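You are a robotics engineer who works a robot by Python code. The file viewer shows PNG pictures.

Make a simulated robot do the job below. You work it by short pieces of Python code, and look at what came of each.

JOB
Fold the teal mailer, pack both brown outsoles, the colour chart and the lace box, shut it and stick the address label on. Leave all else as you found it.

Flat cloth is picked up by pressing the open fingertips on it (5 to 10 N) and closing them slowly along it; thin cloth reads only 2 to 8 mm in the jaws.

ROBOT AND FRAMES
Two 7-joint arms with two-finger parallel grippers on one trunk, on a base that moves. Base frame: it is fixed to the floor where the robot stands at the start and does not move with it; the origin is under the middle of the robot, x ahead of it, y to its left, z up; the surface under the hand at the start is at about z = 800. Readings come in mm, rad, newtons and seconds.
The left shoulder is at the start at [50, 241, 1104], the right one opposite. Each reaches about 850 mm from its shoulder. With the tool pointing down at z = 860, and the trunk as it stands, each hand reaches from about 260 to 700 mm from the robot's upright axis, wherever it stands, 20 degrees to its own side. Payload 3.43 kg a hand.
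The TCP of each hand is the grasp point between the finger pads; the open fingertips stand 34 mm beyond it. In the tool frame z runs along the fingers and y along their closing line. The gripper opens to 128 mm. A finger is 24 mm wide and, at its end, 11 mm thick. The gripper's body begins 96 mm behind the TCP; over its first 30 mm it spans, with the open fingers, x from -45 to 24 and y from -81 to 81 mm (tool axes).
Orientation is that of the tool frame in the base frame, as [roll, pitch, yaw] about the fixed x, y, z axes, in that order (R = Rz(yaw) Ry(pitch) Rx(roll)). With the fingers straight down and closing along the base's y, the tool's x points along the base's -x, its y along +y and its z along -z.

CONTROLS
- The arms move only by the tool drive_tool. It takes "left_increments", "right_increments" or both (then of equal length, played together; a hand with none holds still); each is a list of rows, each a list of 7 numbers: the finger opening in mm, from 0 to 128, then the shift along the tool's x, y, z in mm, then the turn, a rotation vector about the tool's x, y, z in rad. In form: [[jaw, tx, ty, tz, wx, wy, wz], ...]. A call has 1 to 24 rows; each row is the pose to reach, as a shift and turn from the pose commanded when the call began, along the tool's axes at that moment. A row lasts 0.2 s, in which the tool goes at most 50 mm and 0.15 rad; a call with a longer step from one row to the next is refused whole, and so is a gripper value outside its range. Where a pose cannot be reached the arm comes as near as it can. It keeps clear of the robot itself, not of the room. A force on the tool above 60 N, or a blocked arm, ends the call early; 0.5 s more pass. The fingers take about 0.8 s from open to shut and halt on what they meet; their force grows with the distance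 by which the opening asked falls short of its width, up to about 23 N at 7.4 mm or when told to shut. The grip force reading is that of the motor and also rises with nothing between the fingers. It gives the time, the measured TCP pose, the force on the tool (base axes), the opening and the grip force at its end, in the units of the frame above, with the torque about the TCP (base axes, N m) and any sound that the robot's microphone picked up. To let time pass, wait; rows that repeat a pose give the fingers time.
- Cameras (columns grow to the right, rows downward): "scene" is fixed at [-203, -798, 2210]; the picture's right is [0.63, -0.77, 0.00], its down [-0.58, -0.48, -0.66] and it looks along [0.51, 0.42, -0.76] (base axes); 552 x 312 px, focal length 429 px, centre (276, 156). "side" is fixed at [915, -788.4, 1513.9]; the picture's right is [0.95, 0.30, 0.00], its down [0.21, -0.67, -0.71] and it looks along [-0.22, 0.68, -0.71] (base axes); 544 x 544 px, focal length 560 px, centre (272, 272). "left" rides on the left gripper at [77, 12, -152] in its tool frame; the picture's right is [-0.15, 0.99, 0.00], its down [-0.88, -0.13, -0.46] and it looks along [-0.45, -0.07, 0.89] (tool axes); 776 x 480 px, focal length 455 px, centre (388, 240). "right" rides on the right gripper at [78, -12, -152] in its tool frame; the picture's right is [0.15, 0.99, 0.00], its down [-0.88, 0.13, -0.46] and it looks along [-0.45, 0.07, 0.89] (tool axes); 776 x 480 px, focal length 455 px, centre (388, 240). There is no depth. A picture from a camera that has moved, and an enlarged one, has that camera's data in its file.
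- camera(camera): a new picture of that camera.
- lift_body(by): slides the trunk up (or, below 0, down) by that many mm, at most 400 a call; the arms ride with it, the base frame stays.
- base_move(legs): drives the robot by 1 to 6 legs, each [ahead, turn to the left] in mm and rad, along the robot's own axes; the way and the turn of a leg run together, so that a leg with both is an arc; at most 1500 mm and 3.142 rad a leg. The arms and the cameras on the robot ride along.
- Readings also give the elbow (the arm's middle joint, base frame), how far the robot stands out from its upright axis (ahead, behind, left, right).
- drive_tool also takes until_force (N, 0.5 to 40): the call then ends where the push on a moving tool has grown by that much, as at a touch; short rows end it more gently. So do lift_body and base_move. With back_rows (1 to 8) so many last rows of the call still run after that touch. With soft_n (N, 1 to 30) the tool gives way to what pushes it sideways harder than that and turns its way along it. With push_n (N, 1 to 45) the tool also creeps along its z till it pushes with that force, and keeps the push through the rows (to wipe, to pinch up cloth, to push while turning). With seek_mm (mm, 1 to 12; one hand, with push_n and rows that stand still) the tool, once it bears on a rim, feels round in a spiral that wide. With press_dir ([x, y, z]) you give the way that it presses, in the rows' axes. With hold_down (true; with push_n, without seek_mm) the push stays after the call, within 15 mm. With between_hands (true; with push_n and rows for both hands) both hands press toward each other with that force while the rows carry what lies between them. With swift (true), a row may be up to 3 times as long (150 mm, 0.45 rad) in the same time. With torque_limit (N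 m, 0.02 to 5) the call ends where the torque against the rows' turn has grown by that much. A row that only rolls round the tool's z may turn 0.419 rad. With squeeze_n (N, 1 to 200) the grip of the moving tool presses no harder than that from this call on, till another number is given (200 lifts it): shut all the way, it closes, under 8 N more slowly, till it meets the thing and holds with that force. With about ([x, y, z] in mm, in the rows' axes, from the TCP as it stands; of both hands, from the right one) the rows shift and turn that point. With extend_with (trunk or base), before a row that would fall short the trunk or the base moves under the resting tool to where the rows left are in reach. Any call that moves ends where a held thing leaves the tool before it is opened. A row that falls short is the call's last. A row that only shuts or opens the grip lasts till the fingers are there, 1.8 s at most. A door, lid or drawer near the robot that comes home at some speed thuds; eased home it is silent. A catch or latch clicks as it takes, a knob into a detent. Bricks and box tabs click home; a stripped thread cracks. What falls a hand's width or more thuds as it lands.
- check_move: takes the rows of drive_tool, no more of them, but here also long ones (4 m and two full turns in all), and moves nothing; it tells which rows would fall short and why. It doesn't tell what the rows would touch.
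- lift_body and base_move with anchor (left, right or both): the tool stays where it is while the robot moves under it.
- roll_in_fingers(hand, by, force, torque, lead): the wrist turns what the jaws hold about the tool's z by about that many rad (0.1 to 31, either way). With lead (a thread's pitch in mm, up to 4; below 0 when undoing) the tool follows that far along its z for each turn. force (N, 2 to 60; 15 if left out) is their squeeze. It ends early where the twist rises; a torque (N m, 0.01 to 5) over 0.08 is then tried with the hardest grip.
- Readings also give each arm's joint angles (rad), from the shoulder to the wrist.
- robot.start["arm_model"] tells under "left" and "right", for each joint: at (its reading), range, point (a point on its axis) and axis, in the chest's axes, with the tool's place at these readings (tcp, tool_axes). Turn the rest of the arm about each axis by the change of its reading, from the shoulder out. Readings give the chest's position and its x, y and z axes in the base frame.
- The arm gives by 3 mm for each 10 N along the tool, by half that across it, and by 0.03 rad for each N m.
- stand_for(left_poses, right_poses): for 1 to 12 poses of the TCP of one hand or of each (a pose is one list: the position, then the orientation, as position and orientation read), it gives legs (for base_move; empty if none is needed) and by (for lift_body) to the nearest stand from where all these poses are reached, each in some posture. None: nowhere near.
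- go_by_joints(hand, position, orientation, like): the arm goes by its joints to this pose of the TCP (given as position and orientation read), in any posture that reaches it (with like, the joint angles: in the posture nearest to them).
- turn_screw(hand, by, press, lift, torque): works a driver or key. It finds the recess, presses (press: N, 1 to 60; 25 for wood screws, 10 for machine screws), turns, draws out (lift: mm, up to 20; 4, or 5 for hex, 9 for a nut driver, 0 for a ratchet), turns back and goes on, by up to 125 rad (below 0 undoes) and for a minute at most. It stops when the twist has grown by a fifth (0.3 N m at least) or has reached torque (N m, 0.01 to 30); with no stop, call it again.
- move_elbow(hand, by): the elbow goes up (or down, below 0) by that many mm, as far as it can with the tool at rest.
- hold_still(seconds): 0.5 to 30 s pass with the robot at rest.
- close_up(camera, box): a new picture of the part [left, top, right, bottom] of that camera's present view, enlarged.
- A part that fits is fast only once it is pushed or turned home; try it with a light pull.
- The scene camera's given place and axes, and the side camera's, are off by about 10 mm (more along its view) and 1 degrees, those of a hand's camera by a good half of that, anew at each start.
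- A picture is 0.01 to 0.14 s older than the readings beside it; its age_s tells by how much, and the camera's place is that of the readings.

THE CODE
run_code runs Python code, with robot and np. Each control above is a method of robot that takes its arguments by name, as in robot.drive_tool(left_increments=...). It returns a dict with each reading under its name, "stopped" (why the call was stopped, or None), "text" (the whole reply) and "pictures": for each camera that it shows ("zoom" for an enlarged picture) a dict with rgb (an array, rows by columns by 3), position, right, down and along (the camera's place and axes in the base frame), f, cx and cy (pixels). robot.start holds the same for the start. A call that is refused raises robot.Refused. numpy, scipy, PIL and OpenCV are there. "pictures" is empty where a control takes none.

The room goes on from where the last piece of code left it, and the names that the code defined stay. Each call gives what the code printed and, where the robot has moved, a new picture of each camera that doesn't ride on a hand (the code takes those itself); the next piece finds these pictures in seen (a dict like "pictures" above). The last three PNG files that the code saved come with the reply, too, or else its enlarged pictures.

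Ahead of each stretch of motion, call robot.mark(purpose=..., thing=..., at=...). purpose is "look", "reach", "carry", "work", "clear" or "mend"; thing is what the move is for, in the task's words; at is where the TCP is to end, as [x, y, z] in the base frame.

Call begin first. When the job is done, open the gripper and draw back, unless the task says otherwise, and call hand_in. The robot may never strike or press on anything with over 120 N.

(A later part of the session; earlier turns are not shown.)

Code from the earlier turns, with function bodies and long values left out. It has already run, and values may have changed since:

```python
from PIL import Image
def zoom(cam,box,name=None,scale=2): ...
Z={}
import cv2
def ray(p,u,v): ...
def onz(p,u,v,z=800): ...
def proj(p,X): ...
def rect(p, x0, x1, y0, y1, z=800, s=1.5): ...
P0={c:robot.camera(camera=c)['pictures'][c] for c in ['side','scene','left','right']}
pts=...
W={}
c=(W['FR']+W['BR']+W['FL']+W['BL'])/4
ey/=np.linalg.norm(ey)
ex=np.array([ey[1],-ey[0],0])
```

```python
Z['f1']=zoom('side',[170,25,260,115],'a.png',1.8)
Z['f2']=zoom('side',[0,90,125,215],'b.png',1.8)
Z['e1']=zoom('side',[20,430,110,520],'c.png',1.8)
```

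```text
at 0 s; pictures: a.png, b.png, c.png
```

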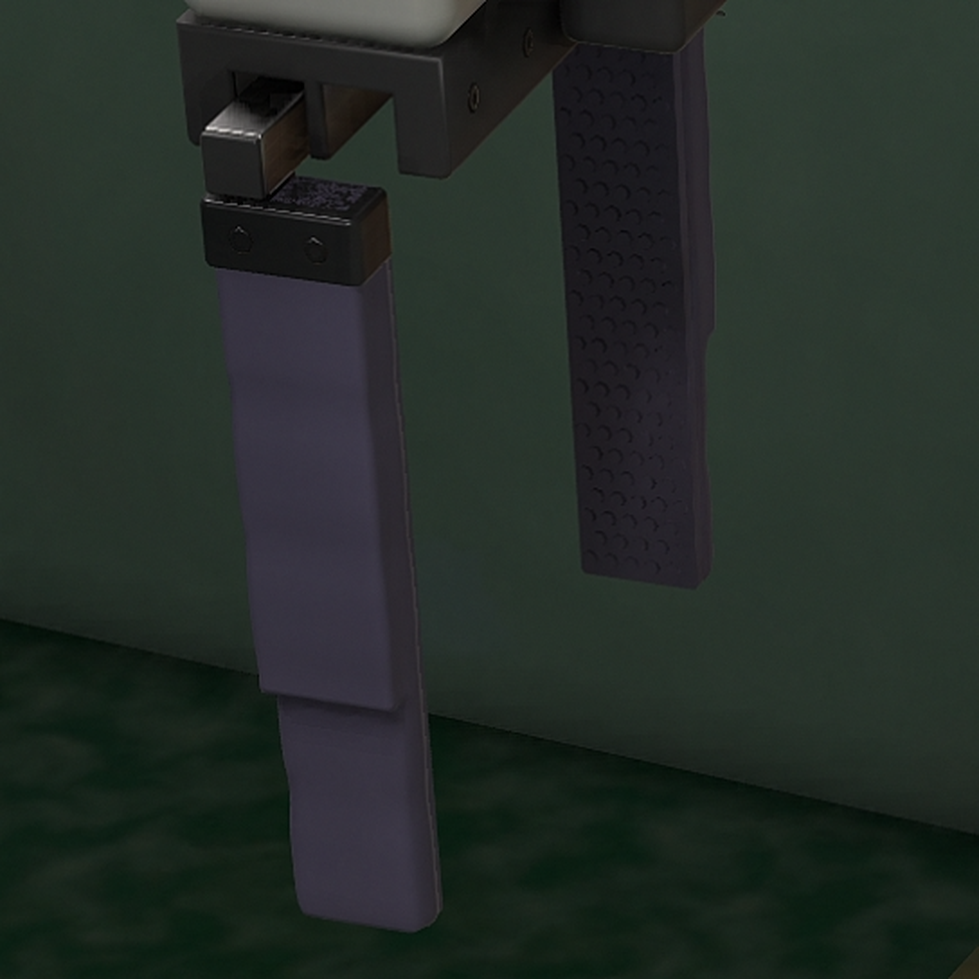

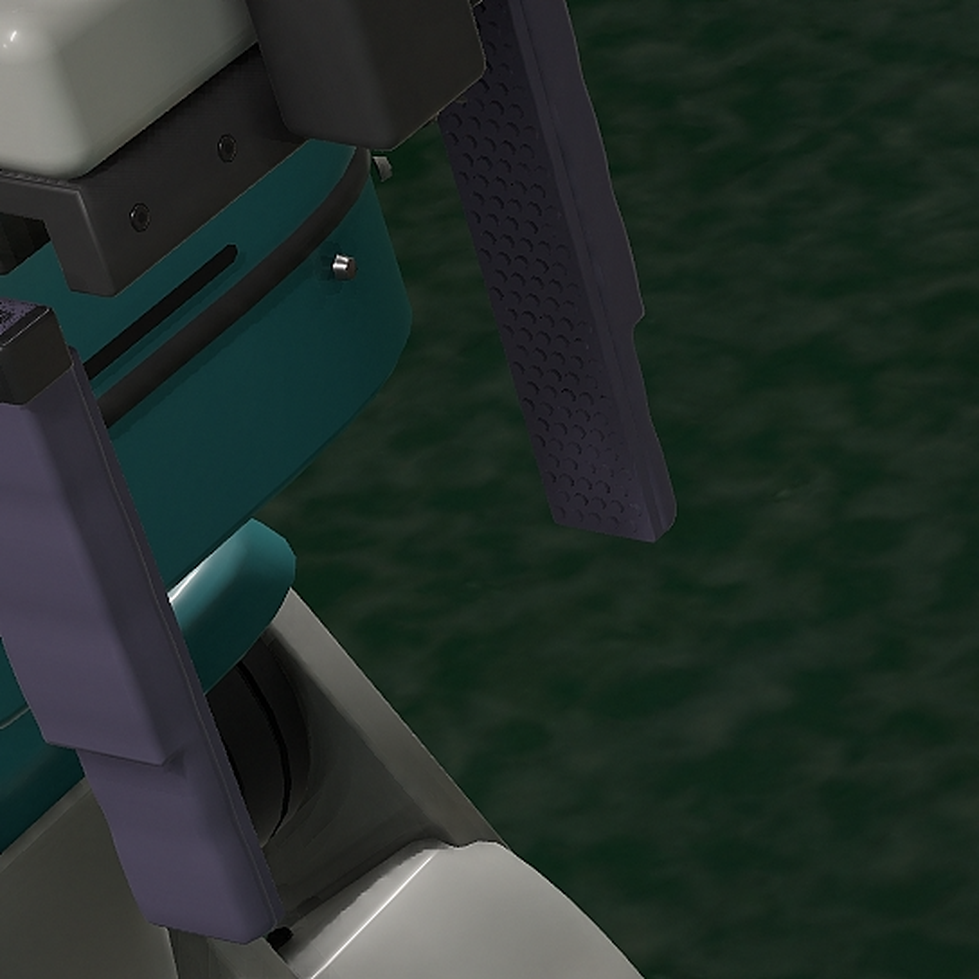

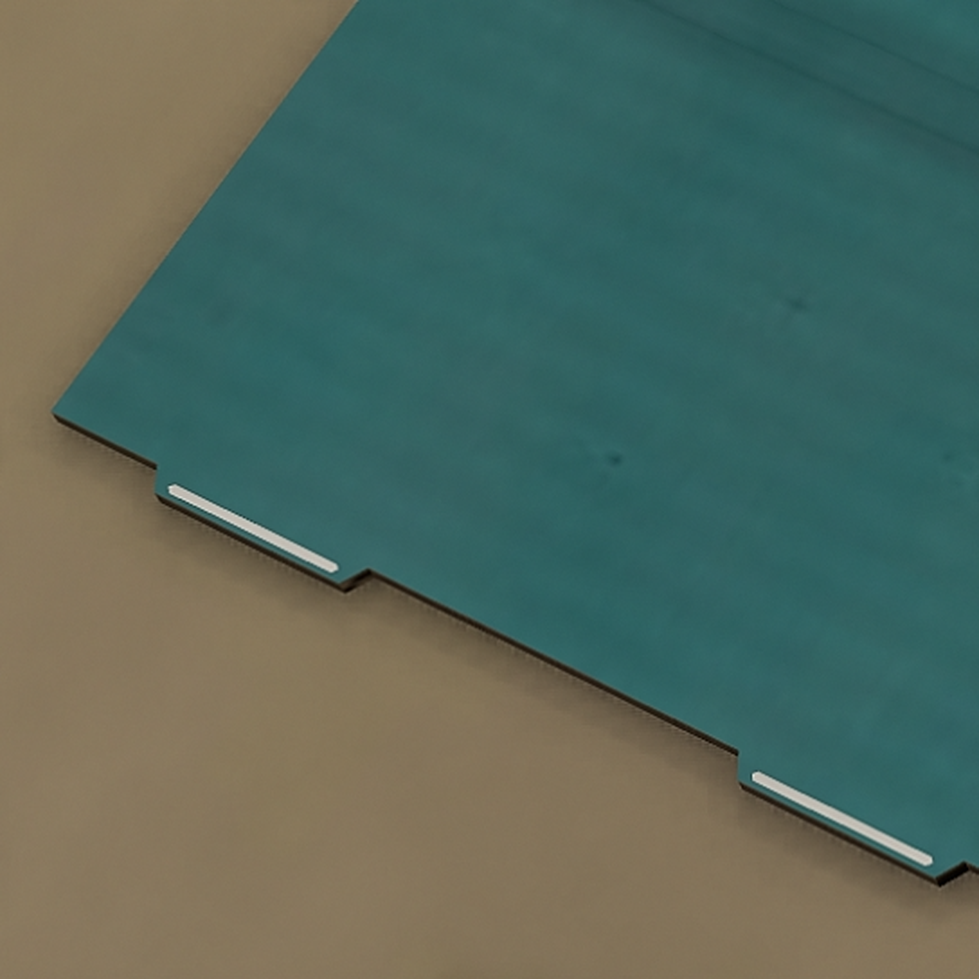

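```python
Z['r1']=zoom('side',[0,90,290,380],'a.png',1.8)
Z['r2']=zoom('scene',[40,60,330,312],'b.png',2.5)
for k in ['r1','r2']: print({a:b for a,b in Z[k].items() if a!='rgb'})
print([m for m in dir(robot) if not m.startswith('_')])
```

```text
{'position': array([ 915. , -788.4, 1513.9]), 'right': array([1. , 0.3, 0. ]), 'down': array([ 0.2, -0.7, -0.7]), 'along': array([-0.2,  0.7, -0.7]), 'f': 1050.5, 'cx': 510.2, 'cy': 341.4, 'age_s': 0.099}
{'position': array([-203., -798., 2210.]), 'right': array([ 0.6, -0.8,  0. ]), 'down': array([-0.6, -0.5, -0.7]), 'along': array([ 0.5,  0.4, -0.8]), 'f': 530.7, 'cx': 341.7, 'cy': 118.9, 'age_s': 0.055}
['Refused', 'start']
at 0 s; pictures: a.png, b.png
```

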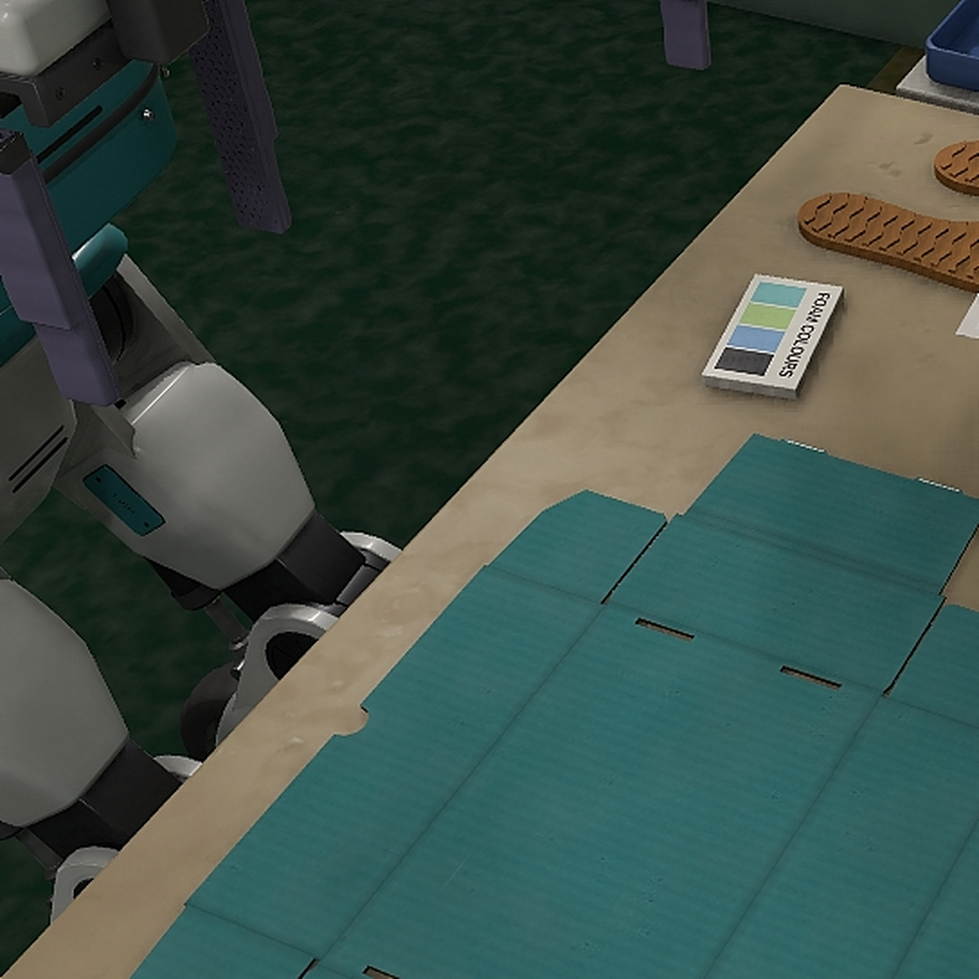

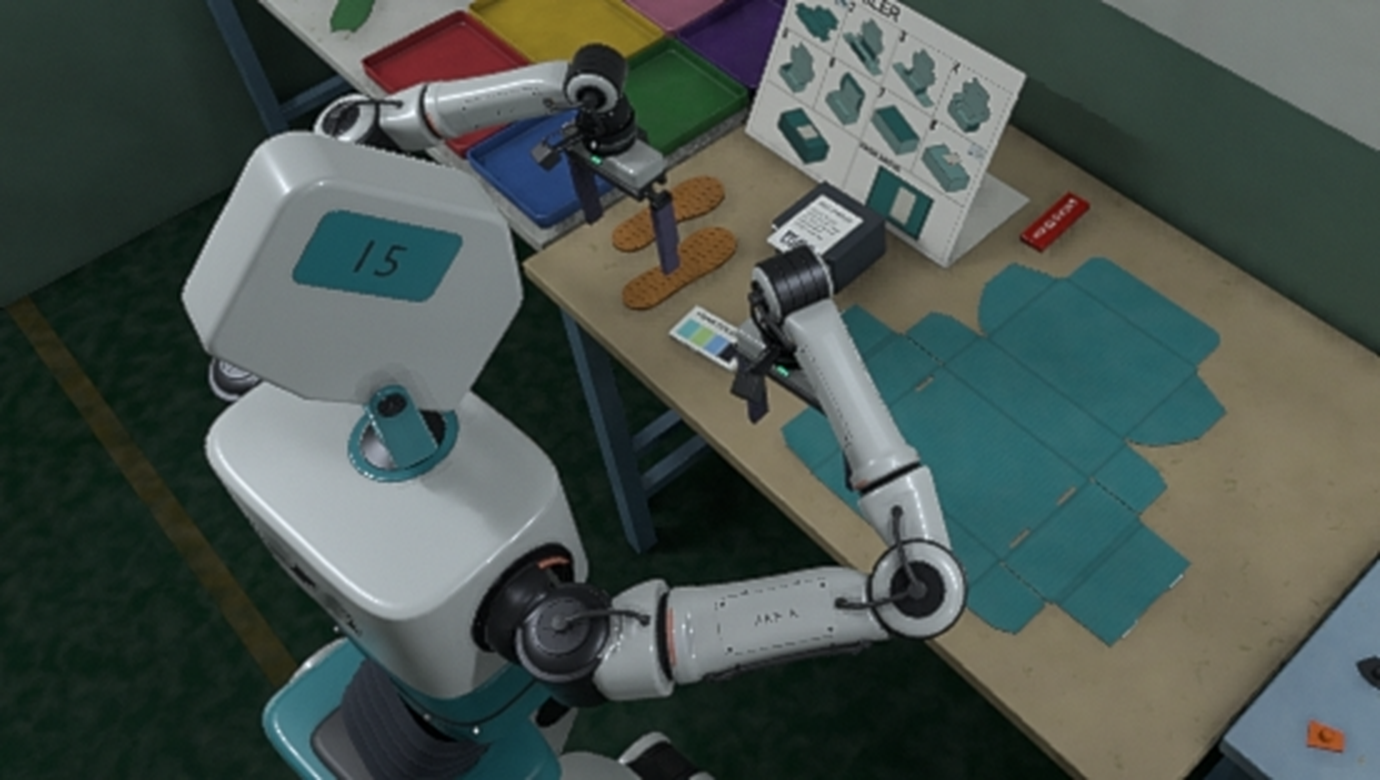

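```python
from scipy.spatial.transform import Rotation as Rot, Slerp
from scipy.optimize import least_squares
AM=robot.start['arm_model']
def fk(h,q,all=False):
    m=AM[h]; R=np.eye(3); t=np.zeros(3); pts=[]
    for i in range(7):
        a=np.array(m['axis'][i]); a=a/np.linalg.norm(a); p=np.array(m['point'][i])
        pts.append(R@p+t)
        Ri=Rot.from_rotvec(a*(q[i]-m['at'][i])).as_matrix()
        t=t+R@(p-Ri@p); R=R@Ri
    P=R@np.array(m['tcp'])+t; Rt=R@np.array(m['tool_axes']).T
    return (P,Rt,np.array(pts)) if all else (P,Rt)
def ik(h,P,R,q0=None,chest=(np.array([0,0,1104.]),np.eye(3)),marg=0.03):
    m=AM[h]; lo,hi=np.array(m['range']).T
    q0=np.clip(np.array(m['at'] if q0 is None else q0),lo+marg+1e-3,hi-marg-1e-3)
    Pc=chest[1].T@(np.array(P)-chest[0]); Rc=chest[1].T@R
    def f(q):
        p,r=fk(h,q); return np.r_[p-Pc,200*Rot.from_matrix(r@Rc.T).as_rotvec(),0.5*(q-q0)]
    s=least_squares(f,q0,bounds=(lo+marg,hi-marg),max_nfev=60)
    return s.x,np.linalg.norm(s.fun[:6])
def Rz(a): return Rot.from_euler('z',a,degrees=True).as_matrix()
def Rx(a): return Rot.from_euler('x',a,degrees=True).as_matrix()
def Ry(a): return Rot.from_euler('y',a,degrees=True).as_matrix()
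DOWN=np.diag([-1.,1,-1])
def tri(pa,ua,pb,ub):
    o1,d1=ray(pa,*ua); o2,d2=ray(pb,*ub)
    s=np.linalg.lstsq(np.c_[d1,-d2],o2-o1,rcond=None)[0]
    return (o1+d1*s[0]+o2+d2*s[1])/2,np.linalg.norm(o1+d1*s[0]-o2-d2*s[1])
print('left leg foot scene',onz(Z['r2'],645/2.5,550/2.5,0))
print('right cam feet',onz(P0['right'],210,15,0),onz(P0['right'],610,130,0))
for y in (0,60,120):
    o,d=ray(Z['r1'],176/1.8,125/1.8); print('waist',o+d*(y-o[1])/d[1])
o,d=ray(Z['r1'],310/1.8,510/1.8); print('thigh',o+d*(170-o[1])/d[1])
np.set_printoptions(precision=2,suppress=True,linewidth=160)
for D in (390,420):
  for dz in (0,60):
    ch=(np.array([-D,0,304.+dz]),np.eye(3))
    print('D',D,'dz',dz)
    for name,h,P,R in [('hold','left',[0,70,35],DOWN),('holdY','left',[0,70,35],Rz(-90)@DOWN),
        ('front+','right',[-94,-80,34],Rz(90)@DOWN),('front-','right',[-94,-80,34],Rz(-90)@DOWN),('frontup+','right',[10,-80,90],Rz(90)@DOWN),
        ('wingc+','right',[246,-108,34],Rz(70)@DOWN),('wingc-','right',[246,-108,34],Rz(-110)@DOWN),('lidup','right',[-20,-108,230],Rz(70)@DOWN),
        ('sideR','right',[0,-222,34],DOWN),('sideL','left',[0,222,34],DOWN),('sideRup','right',[0,-60,170],DOWN)]:
        q,e=ik(h,P,R,chest=ch); print('  ',name,round(e,1),q)
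```

```text
left leg foot scene [540.7 323.1   0. ]
right cam feet [ 383.2 -636.9    0. ] [505.3 394.1   0. ]
waist [218.8   0.  949.8]
waist [165.8  60.  906.9]
waist [112.8 120.  864. ]
thigh [ 83.1 170.  474.5]
D 390 dz 0
   hold 0.0 [ 1.48  0.48 -1.58  1.92 -1.66  1.55 -1.69]
   holdY 34.3 [ 1.91  0.36 -2.05  2.05 -1.57  1.14 -2.97]
   front+ 0.0 [ 1.48  0.52 -1.61  2.26 -1.69  1.55 -2.97]
   front- 0.0 [ 1.22  0.51 -1.37  2.26 -1.79  1.78  0.13]
   frontup+ 45.7 [ 1.77  0.46 -1.72  2.06 -1.57  1.47 -2.97]
   wingc+ 93.5 [ 1.84  0.24 -2.19  1.38 -1.57  0.98 -2.97]
   wingc- 0.0 [ 1.5   0.01 -1.5   0.48 -1.67  1.54 -0.75]
   lidup 0.0 [ 1.68  0.52 -1.15  1.92 -1.3   1.98 -2.88]
   sideR 0.0 [ 1.34  0.96 -1.42  2.08 -1.7   1.6  -2.02]
   sideL 0.0 [ 1.49  0.96 -1.6   2.08 -1.65  1.51 -2.01]
   sideRup 0.0 [ 1.64  0.41 -1.32  1.85 -1.43  1.82 -1.67]
D 390 dz 60
   hold 0.0 [ 1.37  0.47 -1.64  1.88 -1.8   1.47 -1.71]
   holdY 26.3 [ 1.97  0.2  -2.34  2.   -1.57  0.81 -2.97]
   front+ 0.0 [ 1.43  0.51 -1.79  2.21 -1.84  1.42 -2.97]
   front- 0.0 [ 1.19  0.53 -1.55  2.21 -1.94  1.63  0.1 ]
   frontup+ 38.7 [ 1.97  0.34 -2.15  2.06 -1.57  1.05 -2.97]
   wingc+ 88.8 [ 1.78  0.18 -2.32  1.33 -1.57  0.83 -2.97]
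   wingc- 0.0 [ 1.4  -0.06 -1.53  0.33 -1.68  1.43 -0.83]
   lidup 0.0 [ 1.58  0.56 -1.23  2.01 -1.42  1.88 -2.89]
   sideR 0.0 [ 1.24  0.94 -1.5   2.04 -1.83  1.49 -2.04]
   sideL 0.0 [ 1.38  0.94 -1.67  2.04 -1.79  1.4  -2.02]
   sideRup 0.0 [ 1.52  0.43 -1.38  1.9  -1.56  1.74 -1.67]
D 420 dz 0
   hold 0.0 [ 1.49  0.45 -1.58  1.81 -1.65  1.54 -1.79]
   holdY 45.6 [ 1.96  0.32 -2.13  2.   -1.57  1.06 -2.97]
   front+ 10.5 [ 1.82  0.45 -1.94  2.2  -1.57  1.25 -2.97]
   front- 0.0 [ 1.24  0.51 -1.37  2.17 -1.79  1.76  0.03]
   frontup+ 58.0 [ 1.87  0.43 -1.84  2.01 -1.57  1.36 -2.97]
   wingc+ 105.0 [ 1.84  0.2  -2.24  1.31 -1.57  0.92 -2.97]
   wingc- 12.9 [ 1.51 -0.15 -1.56  0.13 -1.6   1.47 -0.94]
   lidup 2.0 [ 1.68  0.5  -1.17  1.82 -1.35  1.98 -2.97]
   sideR 0.0 [ 1.36  0.9  -1.42  1.96 -1.7   1.6  -2.09]
   sideL 0.0 [ 1.5   0.91 -1.59  1.96 -1.64  1.52 -2.08]
   sideRup 0.0 [ 1.64  0.39 -1.33  1.74 -1.46  1.82 -1.77]
D 420 dz 60
   hold 0.0 [ 1.38  0.44 -1.64  1.77 -1.77  1.46 -1.8 ]
   holdY 37.0 [ 2.    0.16 -2.39  1.94 -1.57  0.75 -2.97]
   front+ 3.3 [ 1.95  0.27 -2.29  2.13 -1.57  0.87 -2.97]
   front- 0.0 [ 1.09  0.52 -1.41  2.12 -1.98  1.71 -0.03]
   frontup+ 49.6 [ 2.02  0.3  -2.23  2.   -1.57  0.96 -2.97]
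   wingc+ 100.6 [ 1.77  0.14 -2.36  1.25 -1.57  0.78 -2.97]
   wingc- 17.0 [ 1.41 -0.15 -1.55  0.13 -1.64  1.36 -0.94]
   lidup 0.8 [ 1.48  0.5  -1.12  1.9  -1.52  1.98 -2.97]
   sideR 0.0 [ 1.26  0.89 -1.49  1.92 -1.81  1.48 -2.1 ]
   sideL 0.0 [ 1.39  0.89 -1.66  1.92 -1.76  1.4  -2.09]
   sideRup 0.0 [ 1.53  0.41 -1.39  1.78 -1.57  1.74 -1.77]
at 0 s; pictures: none, as the robot has not moved
```

```python
def pose(r,h):
    return np.array(r[h+'_position'],float),Rot.from_euler('xyz',r[h+'_orientation']).as_matrix()
def boxedges(lo,hi):
    c=np.array([[x,y,z] for x in (lo[0],hi[0]) for y in (lo[1],hi[1]) for z in (lo[2],hi[2])],float)
    return [(c[i],c[j]) for i in range(8) for j in range(i+1,8) if bin(i^j).count('1')==1]
def handboxes(g):
    return [((-12,g/2,-4),(12,g/2+11,34)),((-12,-g/2-11,-4),(12,-g/2,34)),((-14,g/2,-96),(14,g/2+15,-4)),((-14,-g/2-15,-96),(14,-g/2,-4)),((-45,-60,-126),(24,60,-96)),((62,-30,-170),(95,30,-135))]
def draw(p,segs,scale=2,col=(255,255,0),im=None):
    if im is None: im=cv2.resize(p['rgb'],None,fx=scale,fy=scale,interpolation=cv2.INTER_CUBIC)
    for a,b in segs:
        ua,ub=proj(p,a)*scale,proj(p,b)*scale
        if np.all(np.abs(ua)<1e4) and np.all(np.abs(ub)<1e4): cv2.line(im,tuple(np.round(ua).astype(int).tolist()),tuple(np.round(ub).astype(int).tolist()),col,1,cv2.LINE_AA)
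    return im
def handsegs(r,h):
    P,R=pose(r,h); return [(P+R@a,P+R@b) for lo,hi in handboxes(r[h+'_finger_gap']) for a,b in boxedges(lo,hi)]
S=robot.start
segs=handsegs(S,'left')+handsegs(S,'right')
z=zoom('side',[0,0,260,220]); Image.fromarray(draw(z,segs,2)).save('a.png')
z=zoom('scene',[165,65,257,155]); Image.fromarray(draw(z,segs,2.5)).save('b.png')
z=zoom('scene',[215,130,307,205]); Image.fromarray(draw(z,segs,2.5)).save('c.png')
```

```text
at 0 s; pictures: a.png, b.png, c.png
```

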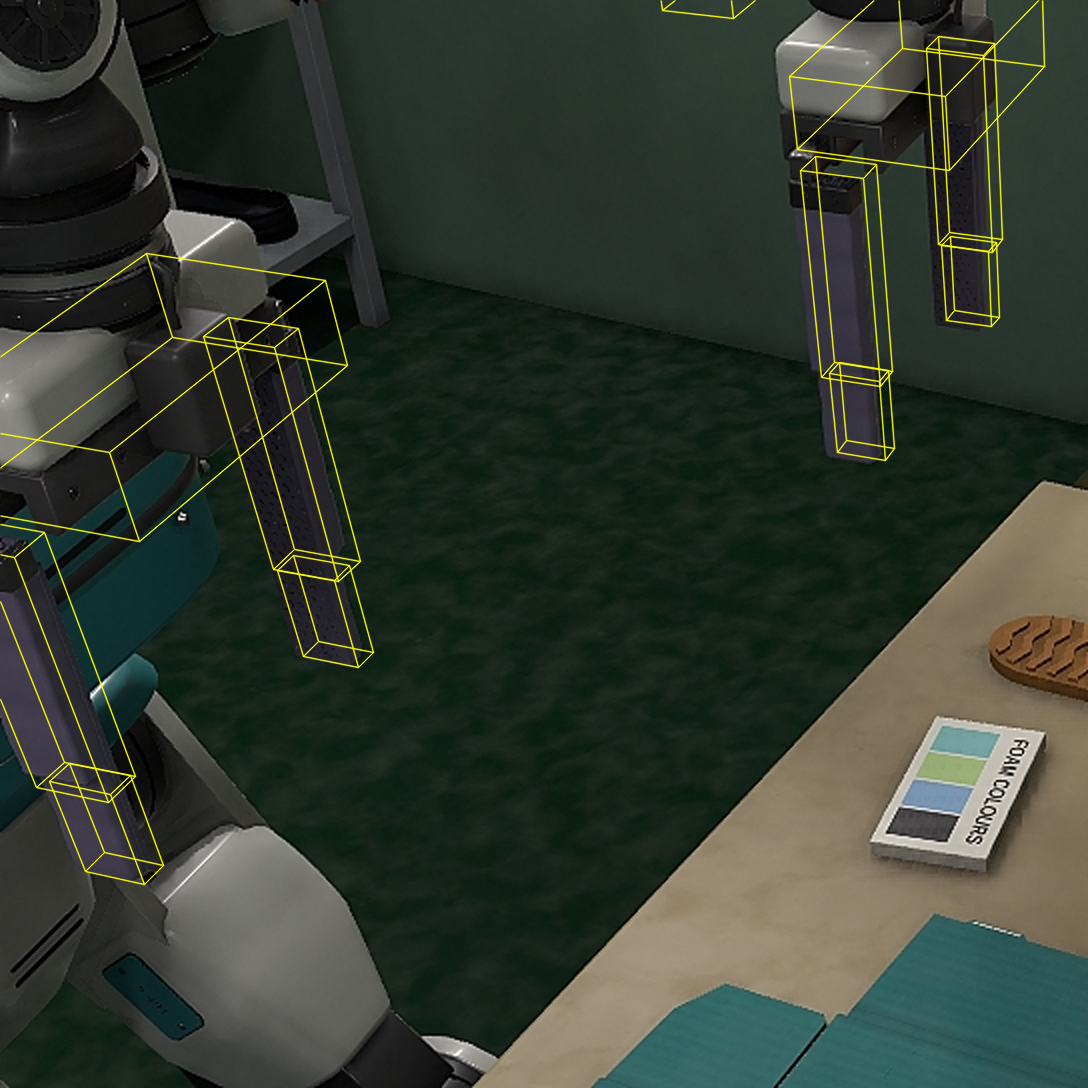

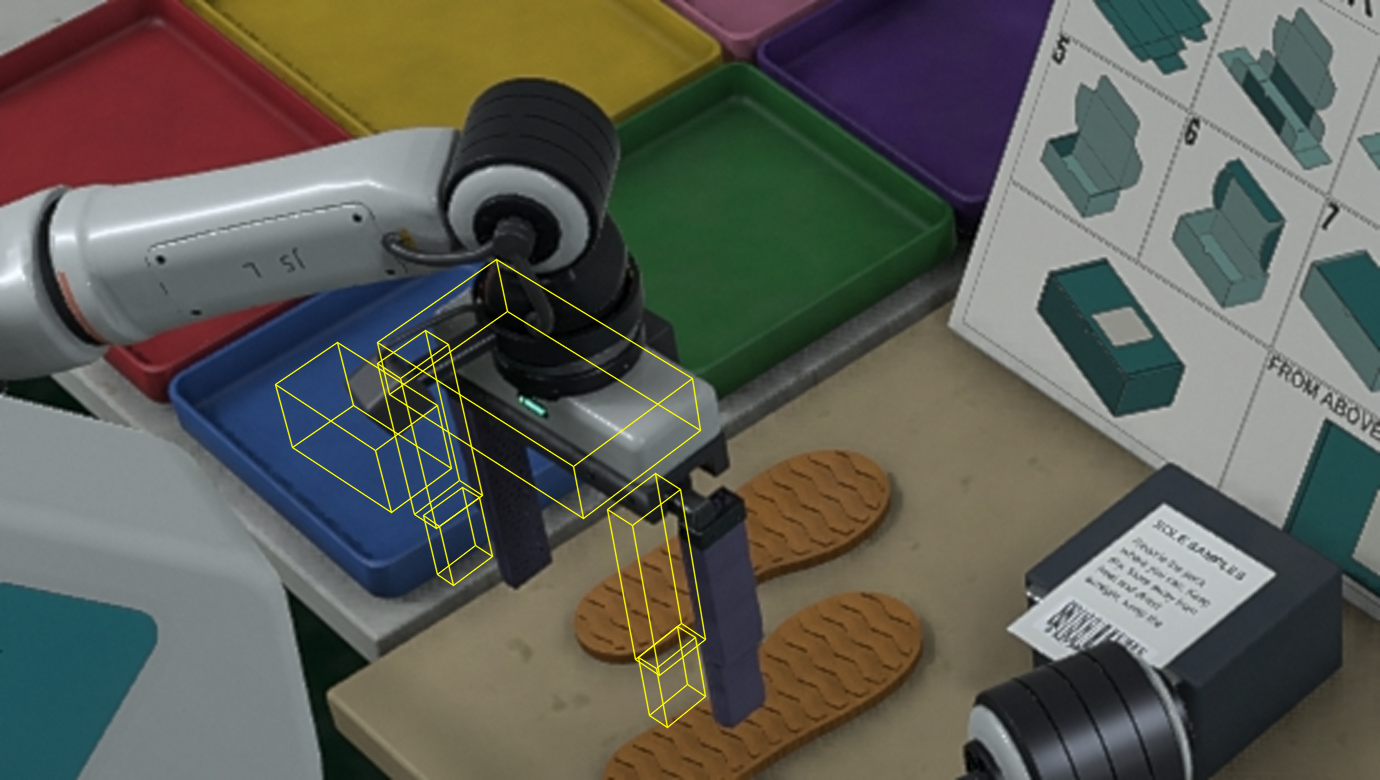

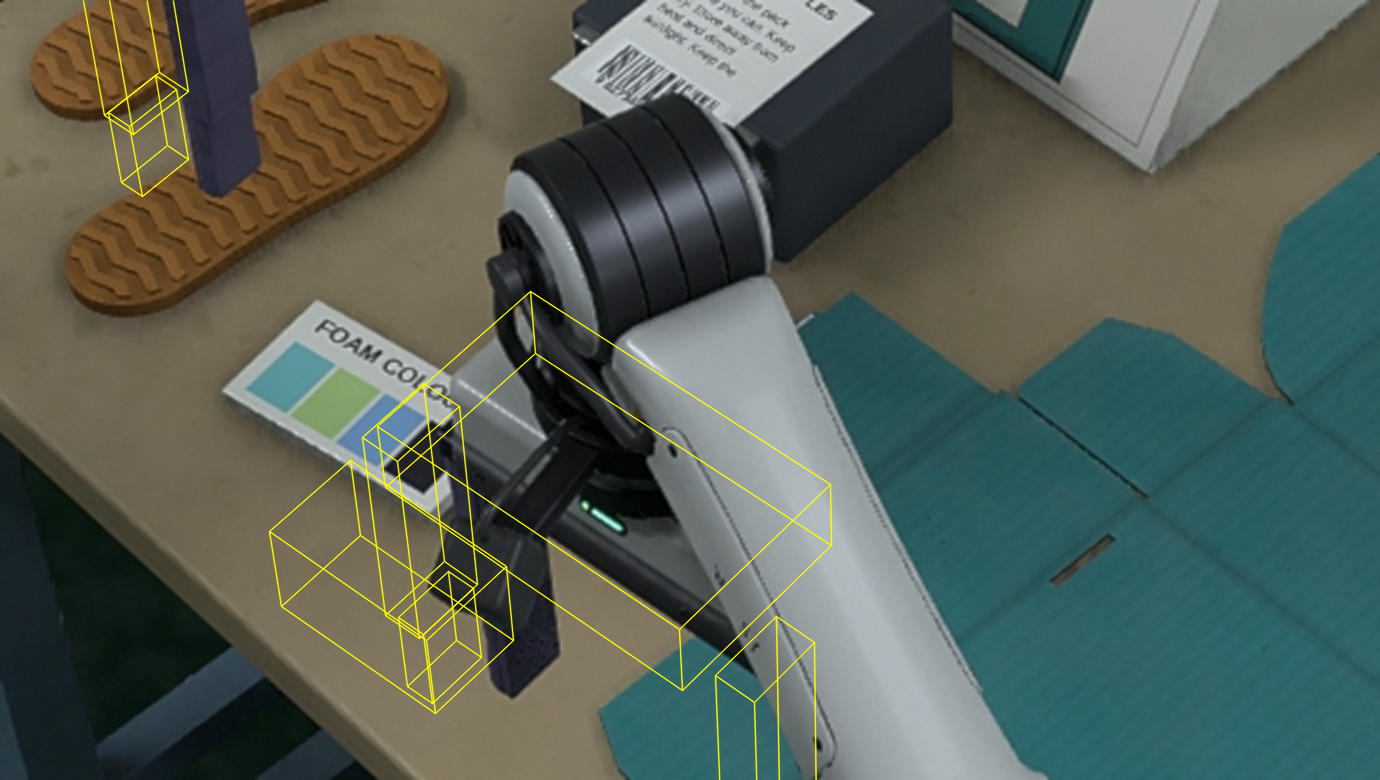

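```python
Z['cb']=zoom('scene',[165,65,257,155]); Z['cc']=zoom('scene',[215,130,307,205])
Z['cd']=zoom('scene',[270,135,410,275],'a.png',3)
Z['L1']=zoom('left',[0,110,420,370],'b.png',1.8)
Z['R1']=zoom('right',[0,60,600,360],'c.png',1.8)
```

```text
at 0 s; pictures: a.png, b.png, c.png
```

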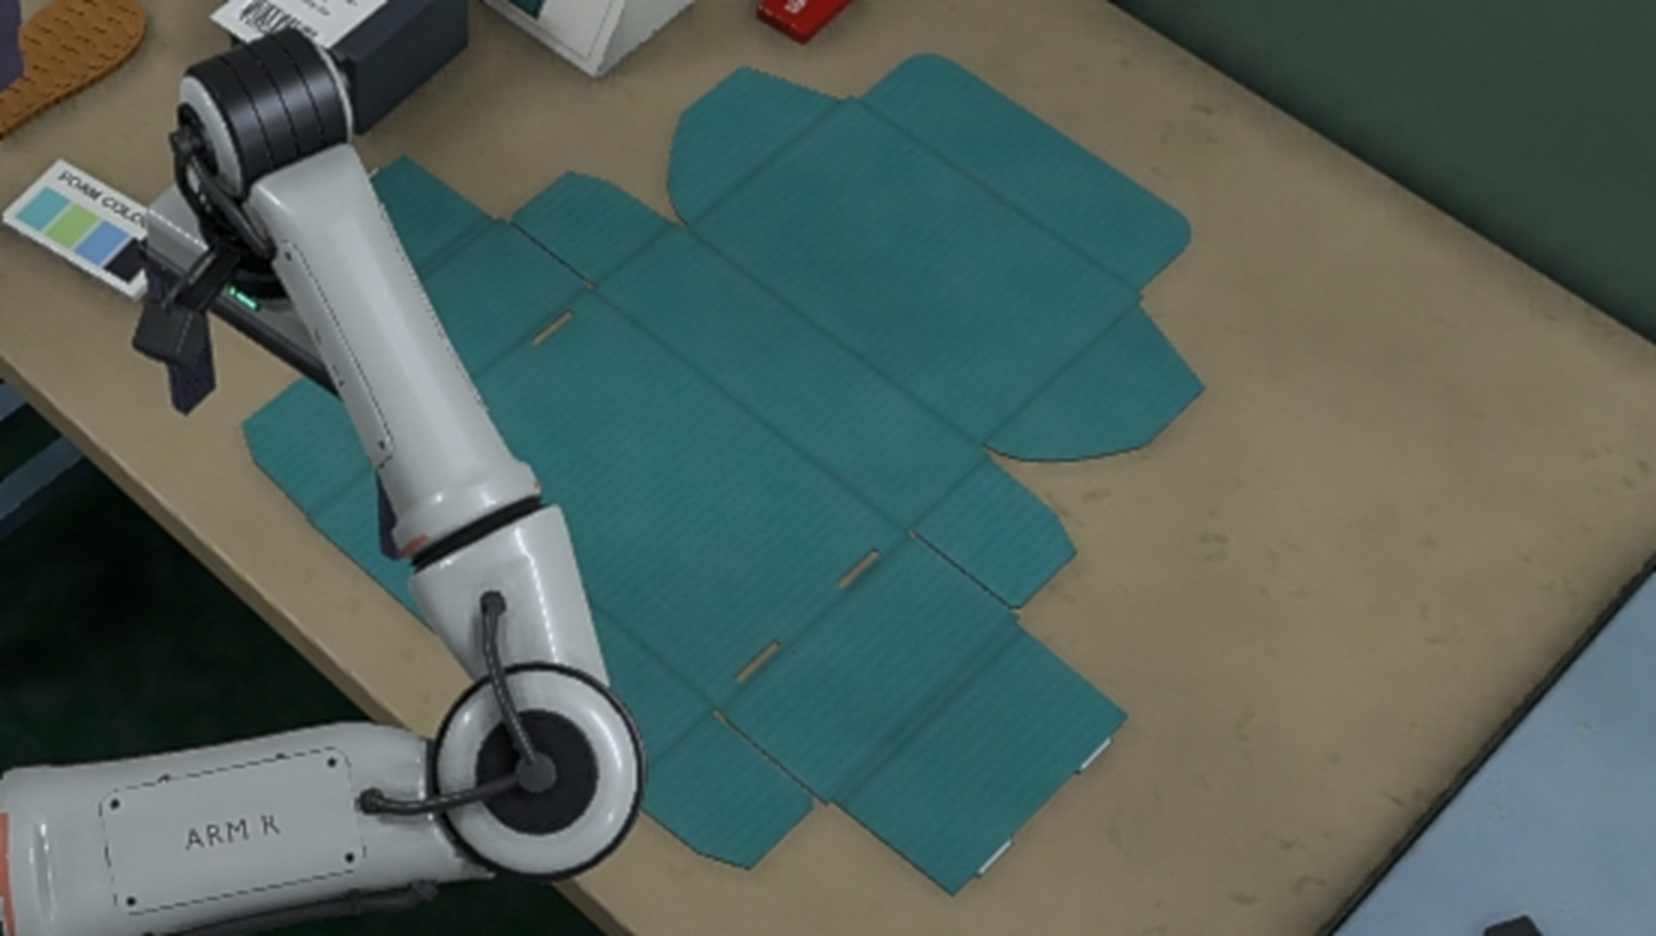

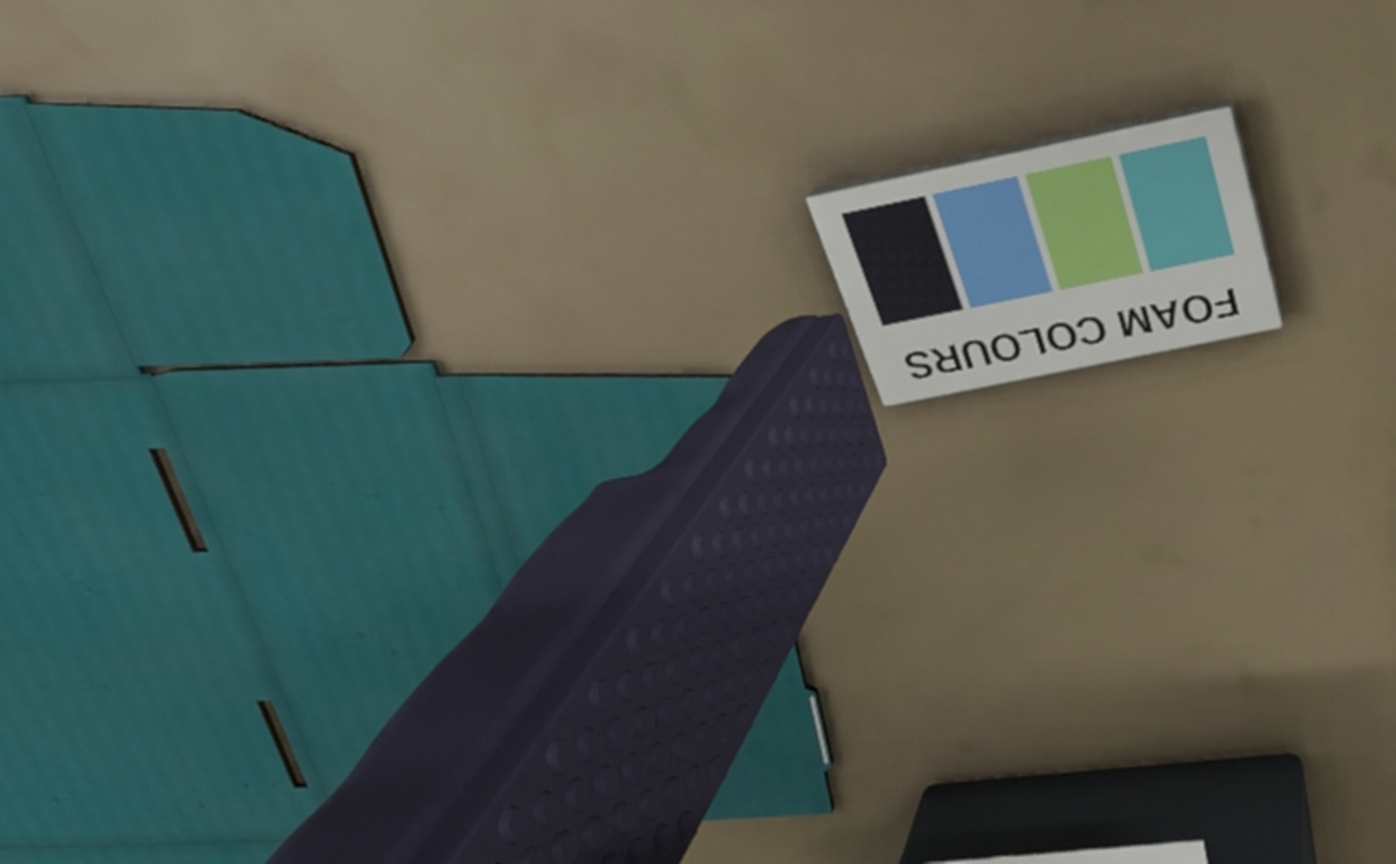

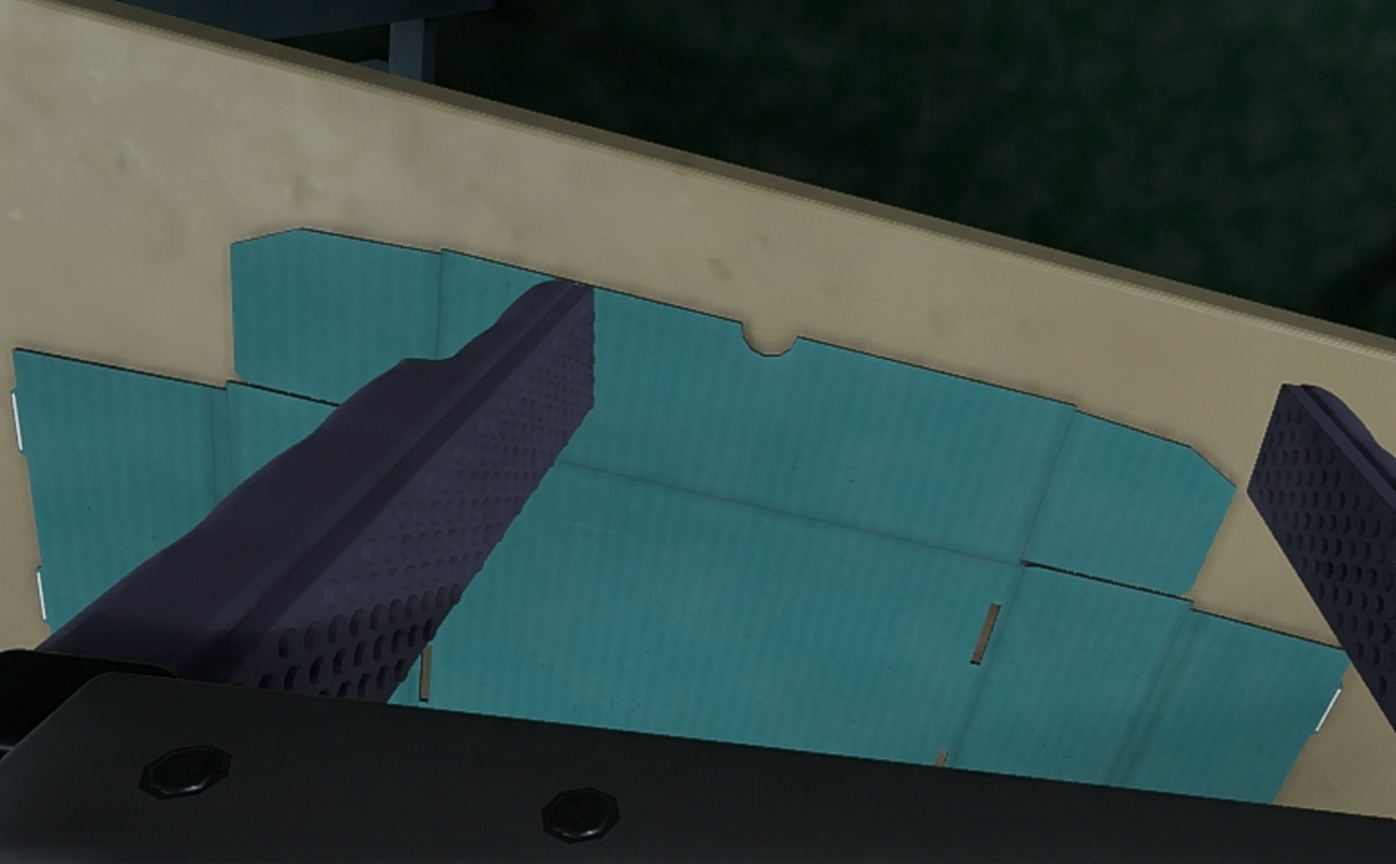

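```python
# symmetric model points: name -> (u,|v|)
M0=dict(Fw=(-158.2,124.7),eF1=(-153.8,176.5),eF2=(-140.5,201.5),o1=(-83,204.7),o2=(82.3,204.7),i1=(-75.8,285.7),i2=(75,285),eB3=(139.5,201.4),eB4=(152,175.6),l2=(285.8,184),l1=(227,184),l0=(160,117.2),B=(82.2,126),n=(-158.2,10.5))
obs=[] # (cam,pic,uv,kind,data)
def add(cam,pic,sc,lst):
    for uv,*rest in lst: obs.append((cam,pic,np.array(uv)/sc,rest))
add('side',Z['s1'],2,[((196,296),'m','Fw',-1),((108,411),'m','eF1',-1),((88,482),'m','eF2',-1),((219,552),'m','o1',-1),((651,745),'m','o2',-1),((66,774),'m','i1',-1),((478,975),'m','i2',-1),((819,806),'m','eB3',-1),((892,752),'m','eB4',-1),((778,540),'m','B',-1),((387,77),'m','n',-1),((422,42),'m','n',1)])
add('side',Z['s2'],2,[((233,251),'m','Fw',1),((308,179),'m','eF1',1),((363,153),'m','eF2',1),((480,184),'m','o1',1),((827,291),'m','o2',1),((581,80),'m','i1',1),((884,170),'m','i2',1),((952,335),'m','eB3',1),((958,388),'m','eB4',1),((748,418),'m','B',1)])
add('side',Z['s3'],2,[((358,145),'m','l0',1),((576,80),'m','l1',1),((722,125),'m','l2',1),((375,994),'m','l2',-1),((191,914),'m','l1',-1),((87,647),'m','l0',-1)])
add('scene',Z['cd'],3,[((242,426),'m','eF2',1),((252,461),'m','eF1',1),((404,156),'m','i2',1),((569,171),'m','eB3',1),((743,66),'m','l2',1),((1205,387),'m','l2',-1),((1146,445),'m','l1',-1),((1076,551),'m','eB3',-1),((1127,715),'m','i2',-1),((953,894),'m','i1',-1),((750,867),'m','eF2',-1),((910,532),'m','B',-1),((596,287),'m','B',1)])
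add('left',Z['L1'],1.8,[((26,97),'m','Fw',1),((239,111),'m','eF1',1),((351,155),'m','eF2',1),((434,363),'m','o1',1),((831,811),'m','i2',1),((838,315),'t',(12,-64,34)),((886,463),'t',(-12,-64,34))])
add('left',P0['left'],1,[((542,165),'t',(12,64,34)),((542,211),'t',(-12,64,34))])
add('right',Z['R1'],1.8,[((442,250),'m','Fw',-1),((301,229),'m','eF1',-1),((231,244),'m','eF2',-1),((228,382),'m','o1',-1),((13,350),'m','i1',-1),((741,323),'m','n',-1),((798,338),'m','n',1),((1076,406),'m','Fw',1),((1192,448),'m','eF1',1),((1235,486),'m','eF2',1),((1192,602),'m','o1',1),((1347,651),'m','i1',1),
  ((593,288),'t',(12,-64.1,34)),((594,405),'t',(-12,-64.1,34)),((1283,385),'t',(12,64.1,34)),((1247,491),'t',(-12,64.1,34))])
def wp(r,h,t): P,R=pose(r,h); return P+R@np.array(t,float)
add('side',Z['f1'],1.8,[((583,573),'w',wp(S,'left',(12,64,34))),((698,588),'w',wp(S,'left',(-12,64,34))),((360,925),'w',wp(S,'left',(0,-75,34)))])
add('side',Z['f2'],1.8,[((554,522),'w',wp(S,'right',(12,64,34))),((655,541),'w',wp(S,'right',(-12,64,34))),((197,934),'w',wp(S,'right',(0,-75,34)))])
add('scene',Z['cb'],2.5,[((730,728),'w',wp(S,'left',(12,-75,34))),((515,588),'w',wp(S,'left',(12,64,34))),((551,563),'w',wp(S,'left',(-12,64,34)))])
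add('scene',Z['cc'],2.5,[((512,697),'w',wp(S,'right',(12,64,34))),((559,657),'w',wp(S,'right',(-12,64,34)))])
cams=['side','scene','left','right']
def corr(p,c):
    A=np.c_[p['right'],p['down'],p['along']]
    U,_,Vt=np.linalg.svd(A); A=U@Vt
    B=A@Rot.from_rotvec(c[3:]).as_matrix()
    q=dict(p); q['position']=p['position']+A@c[:3]; q['right'],q['down'],q['along']=B.T; return q
names=list(M0); ZT_prior=(801.5,5)
def resid(x):
    C={c:x[6*i:6*i+6] for i,c in enumerate(cams)}; bx,by,ba,bz=x[24:28]; Mm=dict(zip(names,x[28:].reshape(-1,2)))
    out=[]
    for cam,pic,uv,rest in obs:
        if rest[0]=='m':
            u,v=Mm[rest[1]]; X=np.array([bx,by,bz])+Rz(ba)@np.array([u,v*rest[2],0]); sg=0.35
        elif rest[0]=='t': X=wp(S,cam,rest[1]); sg=0.3
        else: X=rest[1]; sg=0.8
        q=corr(pic,C[cam]); d=(X-q['position'])@q['along']
        if cam=='scene': sg=max(sg,0.8)
        out+=list((proj(q,X)-uv)*d/q['f']/sg)
    for c in cams:
        k=1 if c in('side','scene') else .55
        out+=list(C[c][:3]/np.array([7,7,12])/k)+list(C[c][3:]/0.012/k)
    out+=[(bz-ZT_prior[0])/ZT_prior[1],(Mm['o1'][0]+Mm['o2'][0]+Mm['i1'][0]+Mm['i2'][0])/0.1]
    return np.array(out)
x0=np.r_[np.zeros(24),604,-277,-6.4,801.5,np.array([M0[n] for n in names]).ravel()]
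sol=least_squares(resid,x0,loss='soft_l1',f_scale=2,x_scale='jac'); xb=sol.x
CAL={c:xb[6*i:6*i+6] for i,c in enumerate(cams)}
for c in cams: print(c,CAL[c][:3],np.degrees(CAL[c][3:]))
print(xb[24:28],'rms',np.sqrt(np.mean(sol.fun**2)),np.abs(sol.fun).max()); print({n:v.round(1).tolist() for n,v in zip(names,xb[28:].reshape(-1,2))})
print('sd',np.sqrt(np.diag(np.linalg.inv(sol.jac.T@sol.jac)))[24:28])
```

```text
side [-1.49  2.95  1.6 ] [0.18 0.29 0.13]
scene [ 6.78  7.44 15.21] [ 0.19 -1.27  0.64]
left [-1.91  2.73 -2.1 ] [ 0.4  -0.79  0.13]
right [-5.43  2.41  1.19] [-0.69 -0.34  0.2 ]
[ 605.8  -282.02   -6.53  800.85] rms 1.1797446327941856 6.848494134130126
{'Fw': [-157.7, 124.8], 'eF1': [-152.5, 176.6], 'eF2': [-140.0, 201.2], 'o1': [-82.4, 204.8], 'o2': [82.7, 204.8], 'i1': [-75.2, 285.4], 'i2': [74.9, 285.1], 'eB3': [139.8, 201.2], 'eB4': [152.1, 176.3], 'l2': [286.1, 183.9], 'l1': [227.1, 184.0], 'l0': [160.4, 117.5], 'B': [82.6, 126.0], 'n': [-157.7, 11.1]}
sd [0.65 0.52 0.08 0.67]
at 0 s; pictures: none, as the robot has not moved
```

```python
ST=dict(robot.start)
BOX=dict(c=np.array([605.8,-282.0,799.5]),a=-6.53)
def BW(p): return BOX['c']+Rz(BOX['a'])@np.array(p,float)
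def WB(P): return Rz(BOX['a']).T@(np.array(P,float)-BOX['c'])
def BR(R): return Rz(BOX['a'])@R
def cam(c,box=None):
    p=robot.camera(camera=c)['pictures'][c] if box is None else robot.close_up(camera=c,box=[int(b) for b in box])['pictures']['zoom']
    q=corr(p,CAL[c]); q['raw']=p; q['cam']=c; return q
def save(p,name,scale=1.5,segs=()):
    Image.fromarray(draw(p,segs,scale)).save(name)
def upd(r,show=True):
    ST.update({k:v for k,v in r.items() if k!='pictures'})
    if show: rep(r)
    return r
def rep(r=None):
    r=r or ST; Rb=Rz(BOX['a']).T
    extra=[l for l in r['text'].split('\n') if not l.startswith(('left_','right_','clock','trunk travel','robot x','stands out','chest'))]
    print('t',r.get('clock'),'stopped:',r.get('stopped'),'|',' / '.join(extra))
    for h in('left','right'):
        P,R=pose(ST,h)
        print(' ',h[0],'tcp',WB(P).round(1),'tip',WB(P+34*R[:,2]).round(1),'F',(Rb@np.array(ST[h+'_ft_force'])).round(1),'T',(Rb@np.array(ST[h+'_ft_torque'])).round(2),'gap',ST[h+'_finger_gap'],ST[h+'_finger_force'],'z',(Rb@R[:,2]).round(3),'q',np.round(ST[h+'_joint angles'],2))
robot.mark(purpose='reach',thing='teal mailer',at=[582.,-464.,1041.])
r=upd(robot.base_move(legs=[[0,-0.953],[165,0],[150,0.836]]))
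print(r['text'])
```

```text
t 6.1 stopped: None | 
  l tcp [106.1 217.9 215.8] tip [106.1 217.9 181.8] F [ 0.6 -0.1 -0.2] T [ 0.02  0.04 -0.02] gap 128.0 0.1 z [ 0.  0. -1.] q [ 1.8   0.6  -1.44  1.5  -1.4   1.84 -2.21]
  r tcp [   0.9 -176.5  242. ] tip [   0.9 -176.5  208. ] F [-0.7 -1.   0.7] T [ 0.02 -0.02 -0.01] gap 128.2 0.1 z [-0.  0. -1.] q [ 1.72  0.83 -1.16  1.94 -1.26  2.01 -1.94]
clock: 6.1
left_position: [736.0, -77.6, 1015.3]
left_orientation: [3.141, 0.001, 3.038]
left_ft_force: [0.6, -0.2, -0.2]
left_ft_torque: [0.02, 0.04, -0.02]
left_finger_gap: 128.0
left_finger_force: 0.1
left_joint angles: [1.796, 0.6, -1.435, 1.497, -1.398, 1.845, -2.208]
left_elbow: [572.0, 161.7, 1166.5]
right_position: [586.6, -457.5, 1041.5]
right_orientation: [3.141, 0.0, 3.038]
right_ft_force: [-0.8, -0.9, 0.7]
right_ft_torque: [0.02, -0.02, -0.01]
right_finger_gap: 128.2
right_finger_force: 0.1
right_joint angles: [1.721, 0.829, -1.162, 1.937, -1.265, 2.011, -1.941]
right_elbow: [446.9, -687.6, 1146.8]
trunk travel left (down, up): [-275.0, 126.0]
robot x, y, heading: [224.9, -204.1, -0.1]
stands out: [544.0, 280.0, 466.0, 526.0]
chest position: [225.0, -205.9, 1103.5]
chest axes: [[0.9947, -0.1031, 0.0002], [0.1031, 0.9947, 0.0003], [-0.0002, -0.0002, 1.0]]
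at 6 s; pictures: scene, side
```

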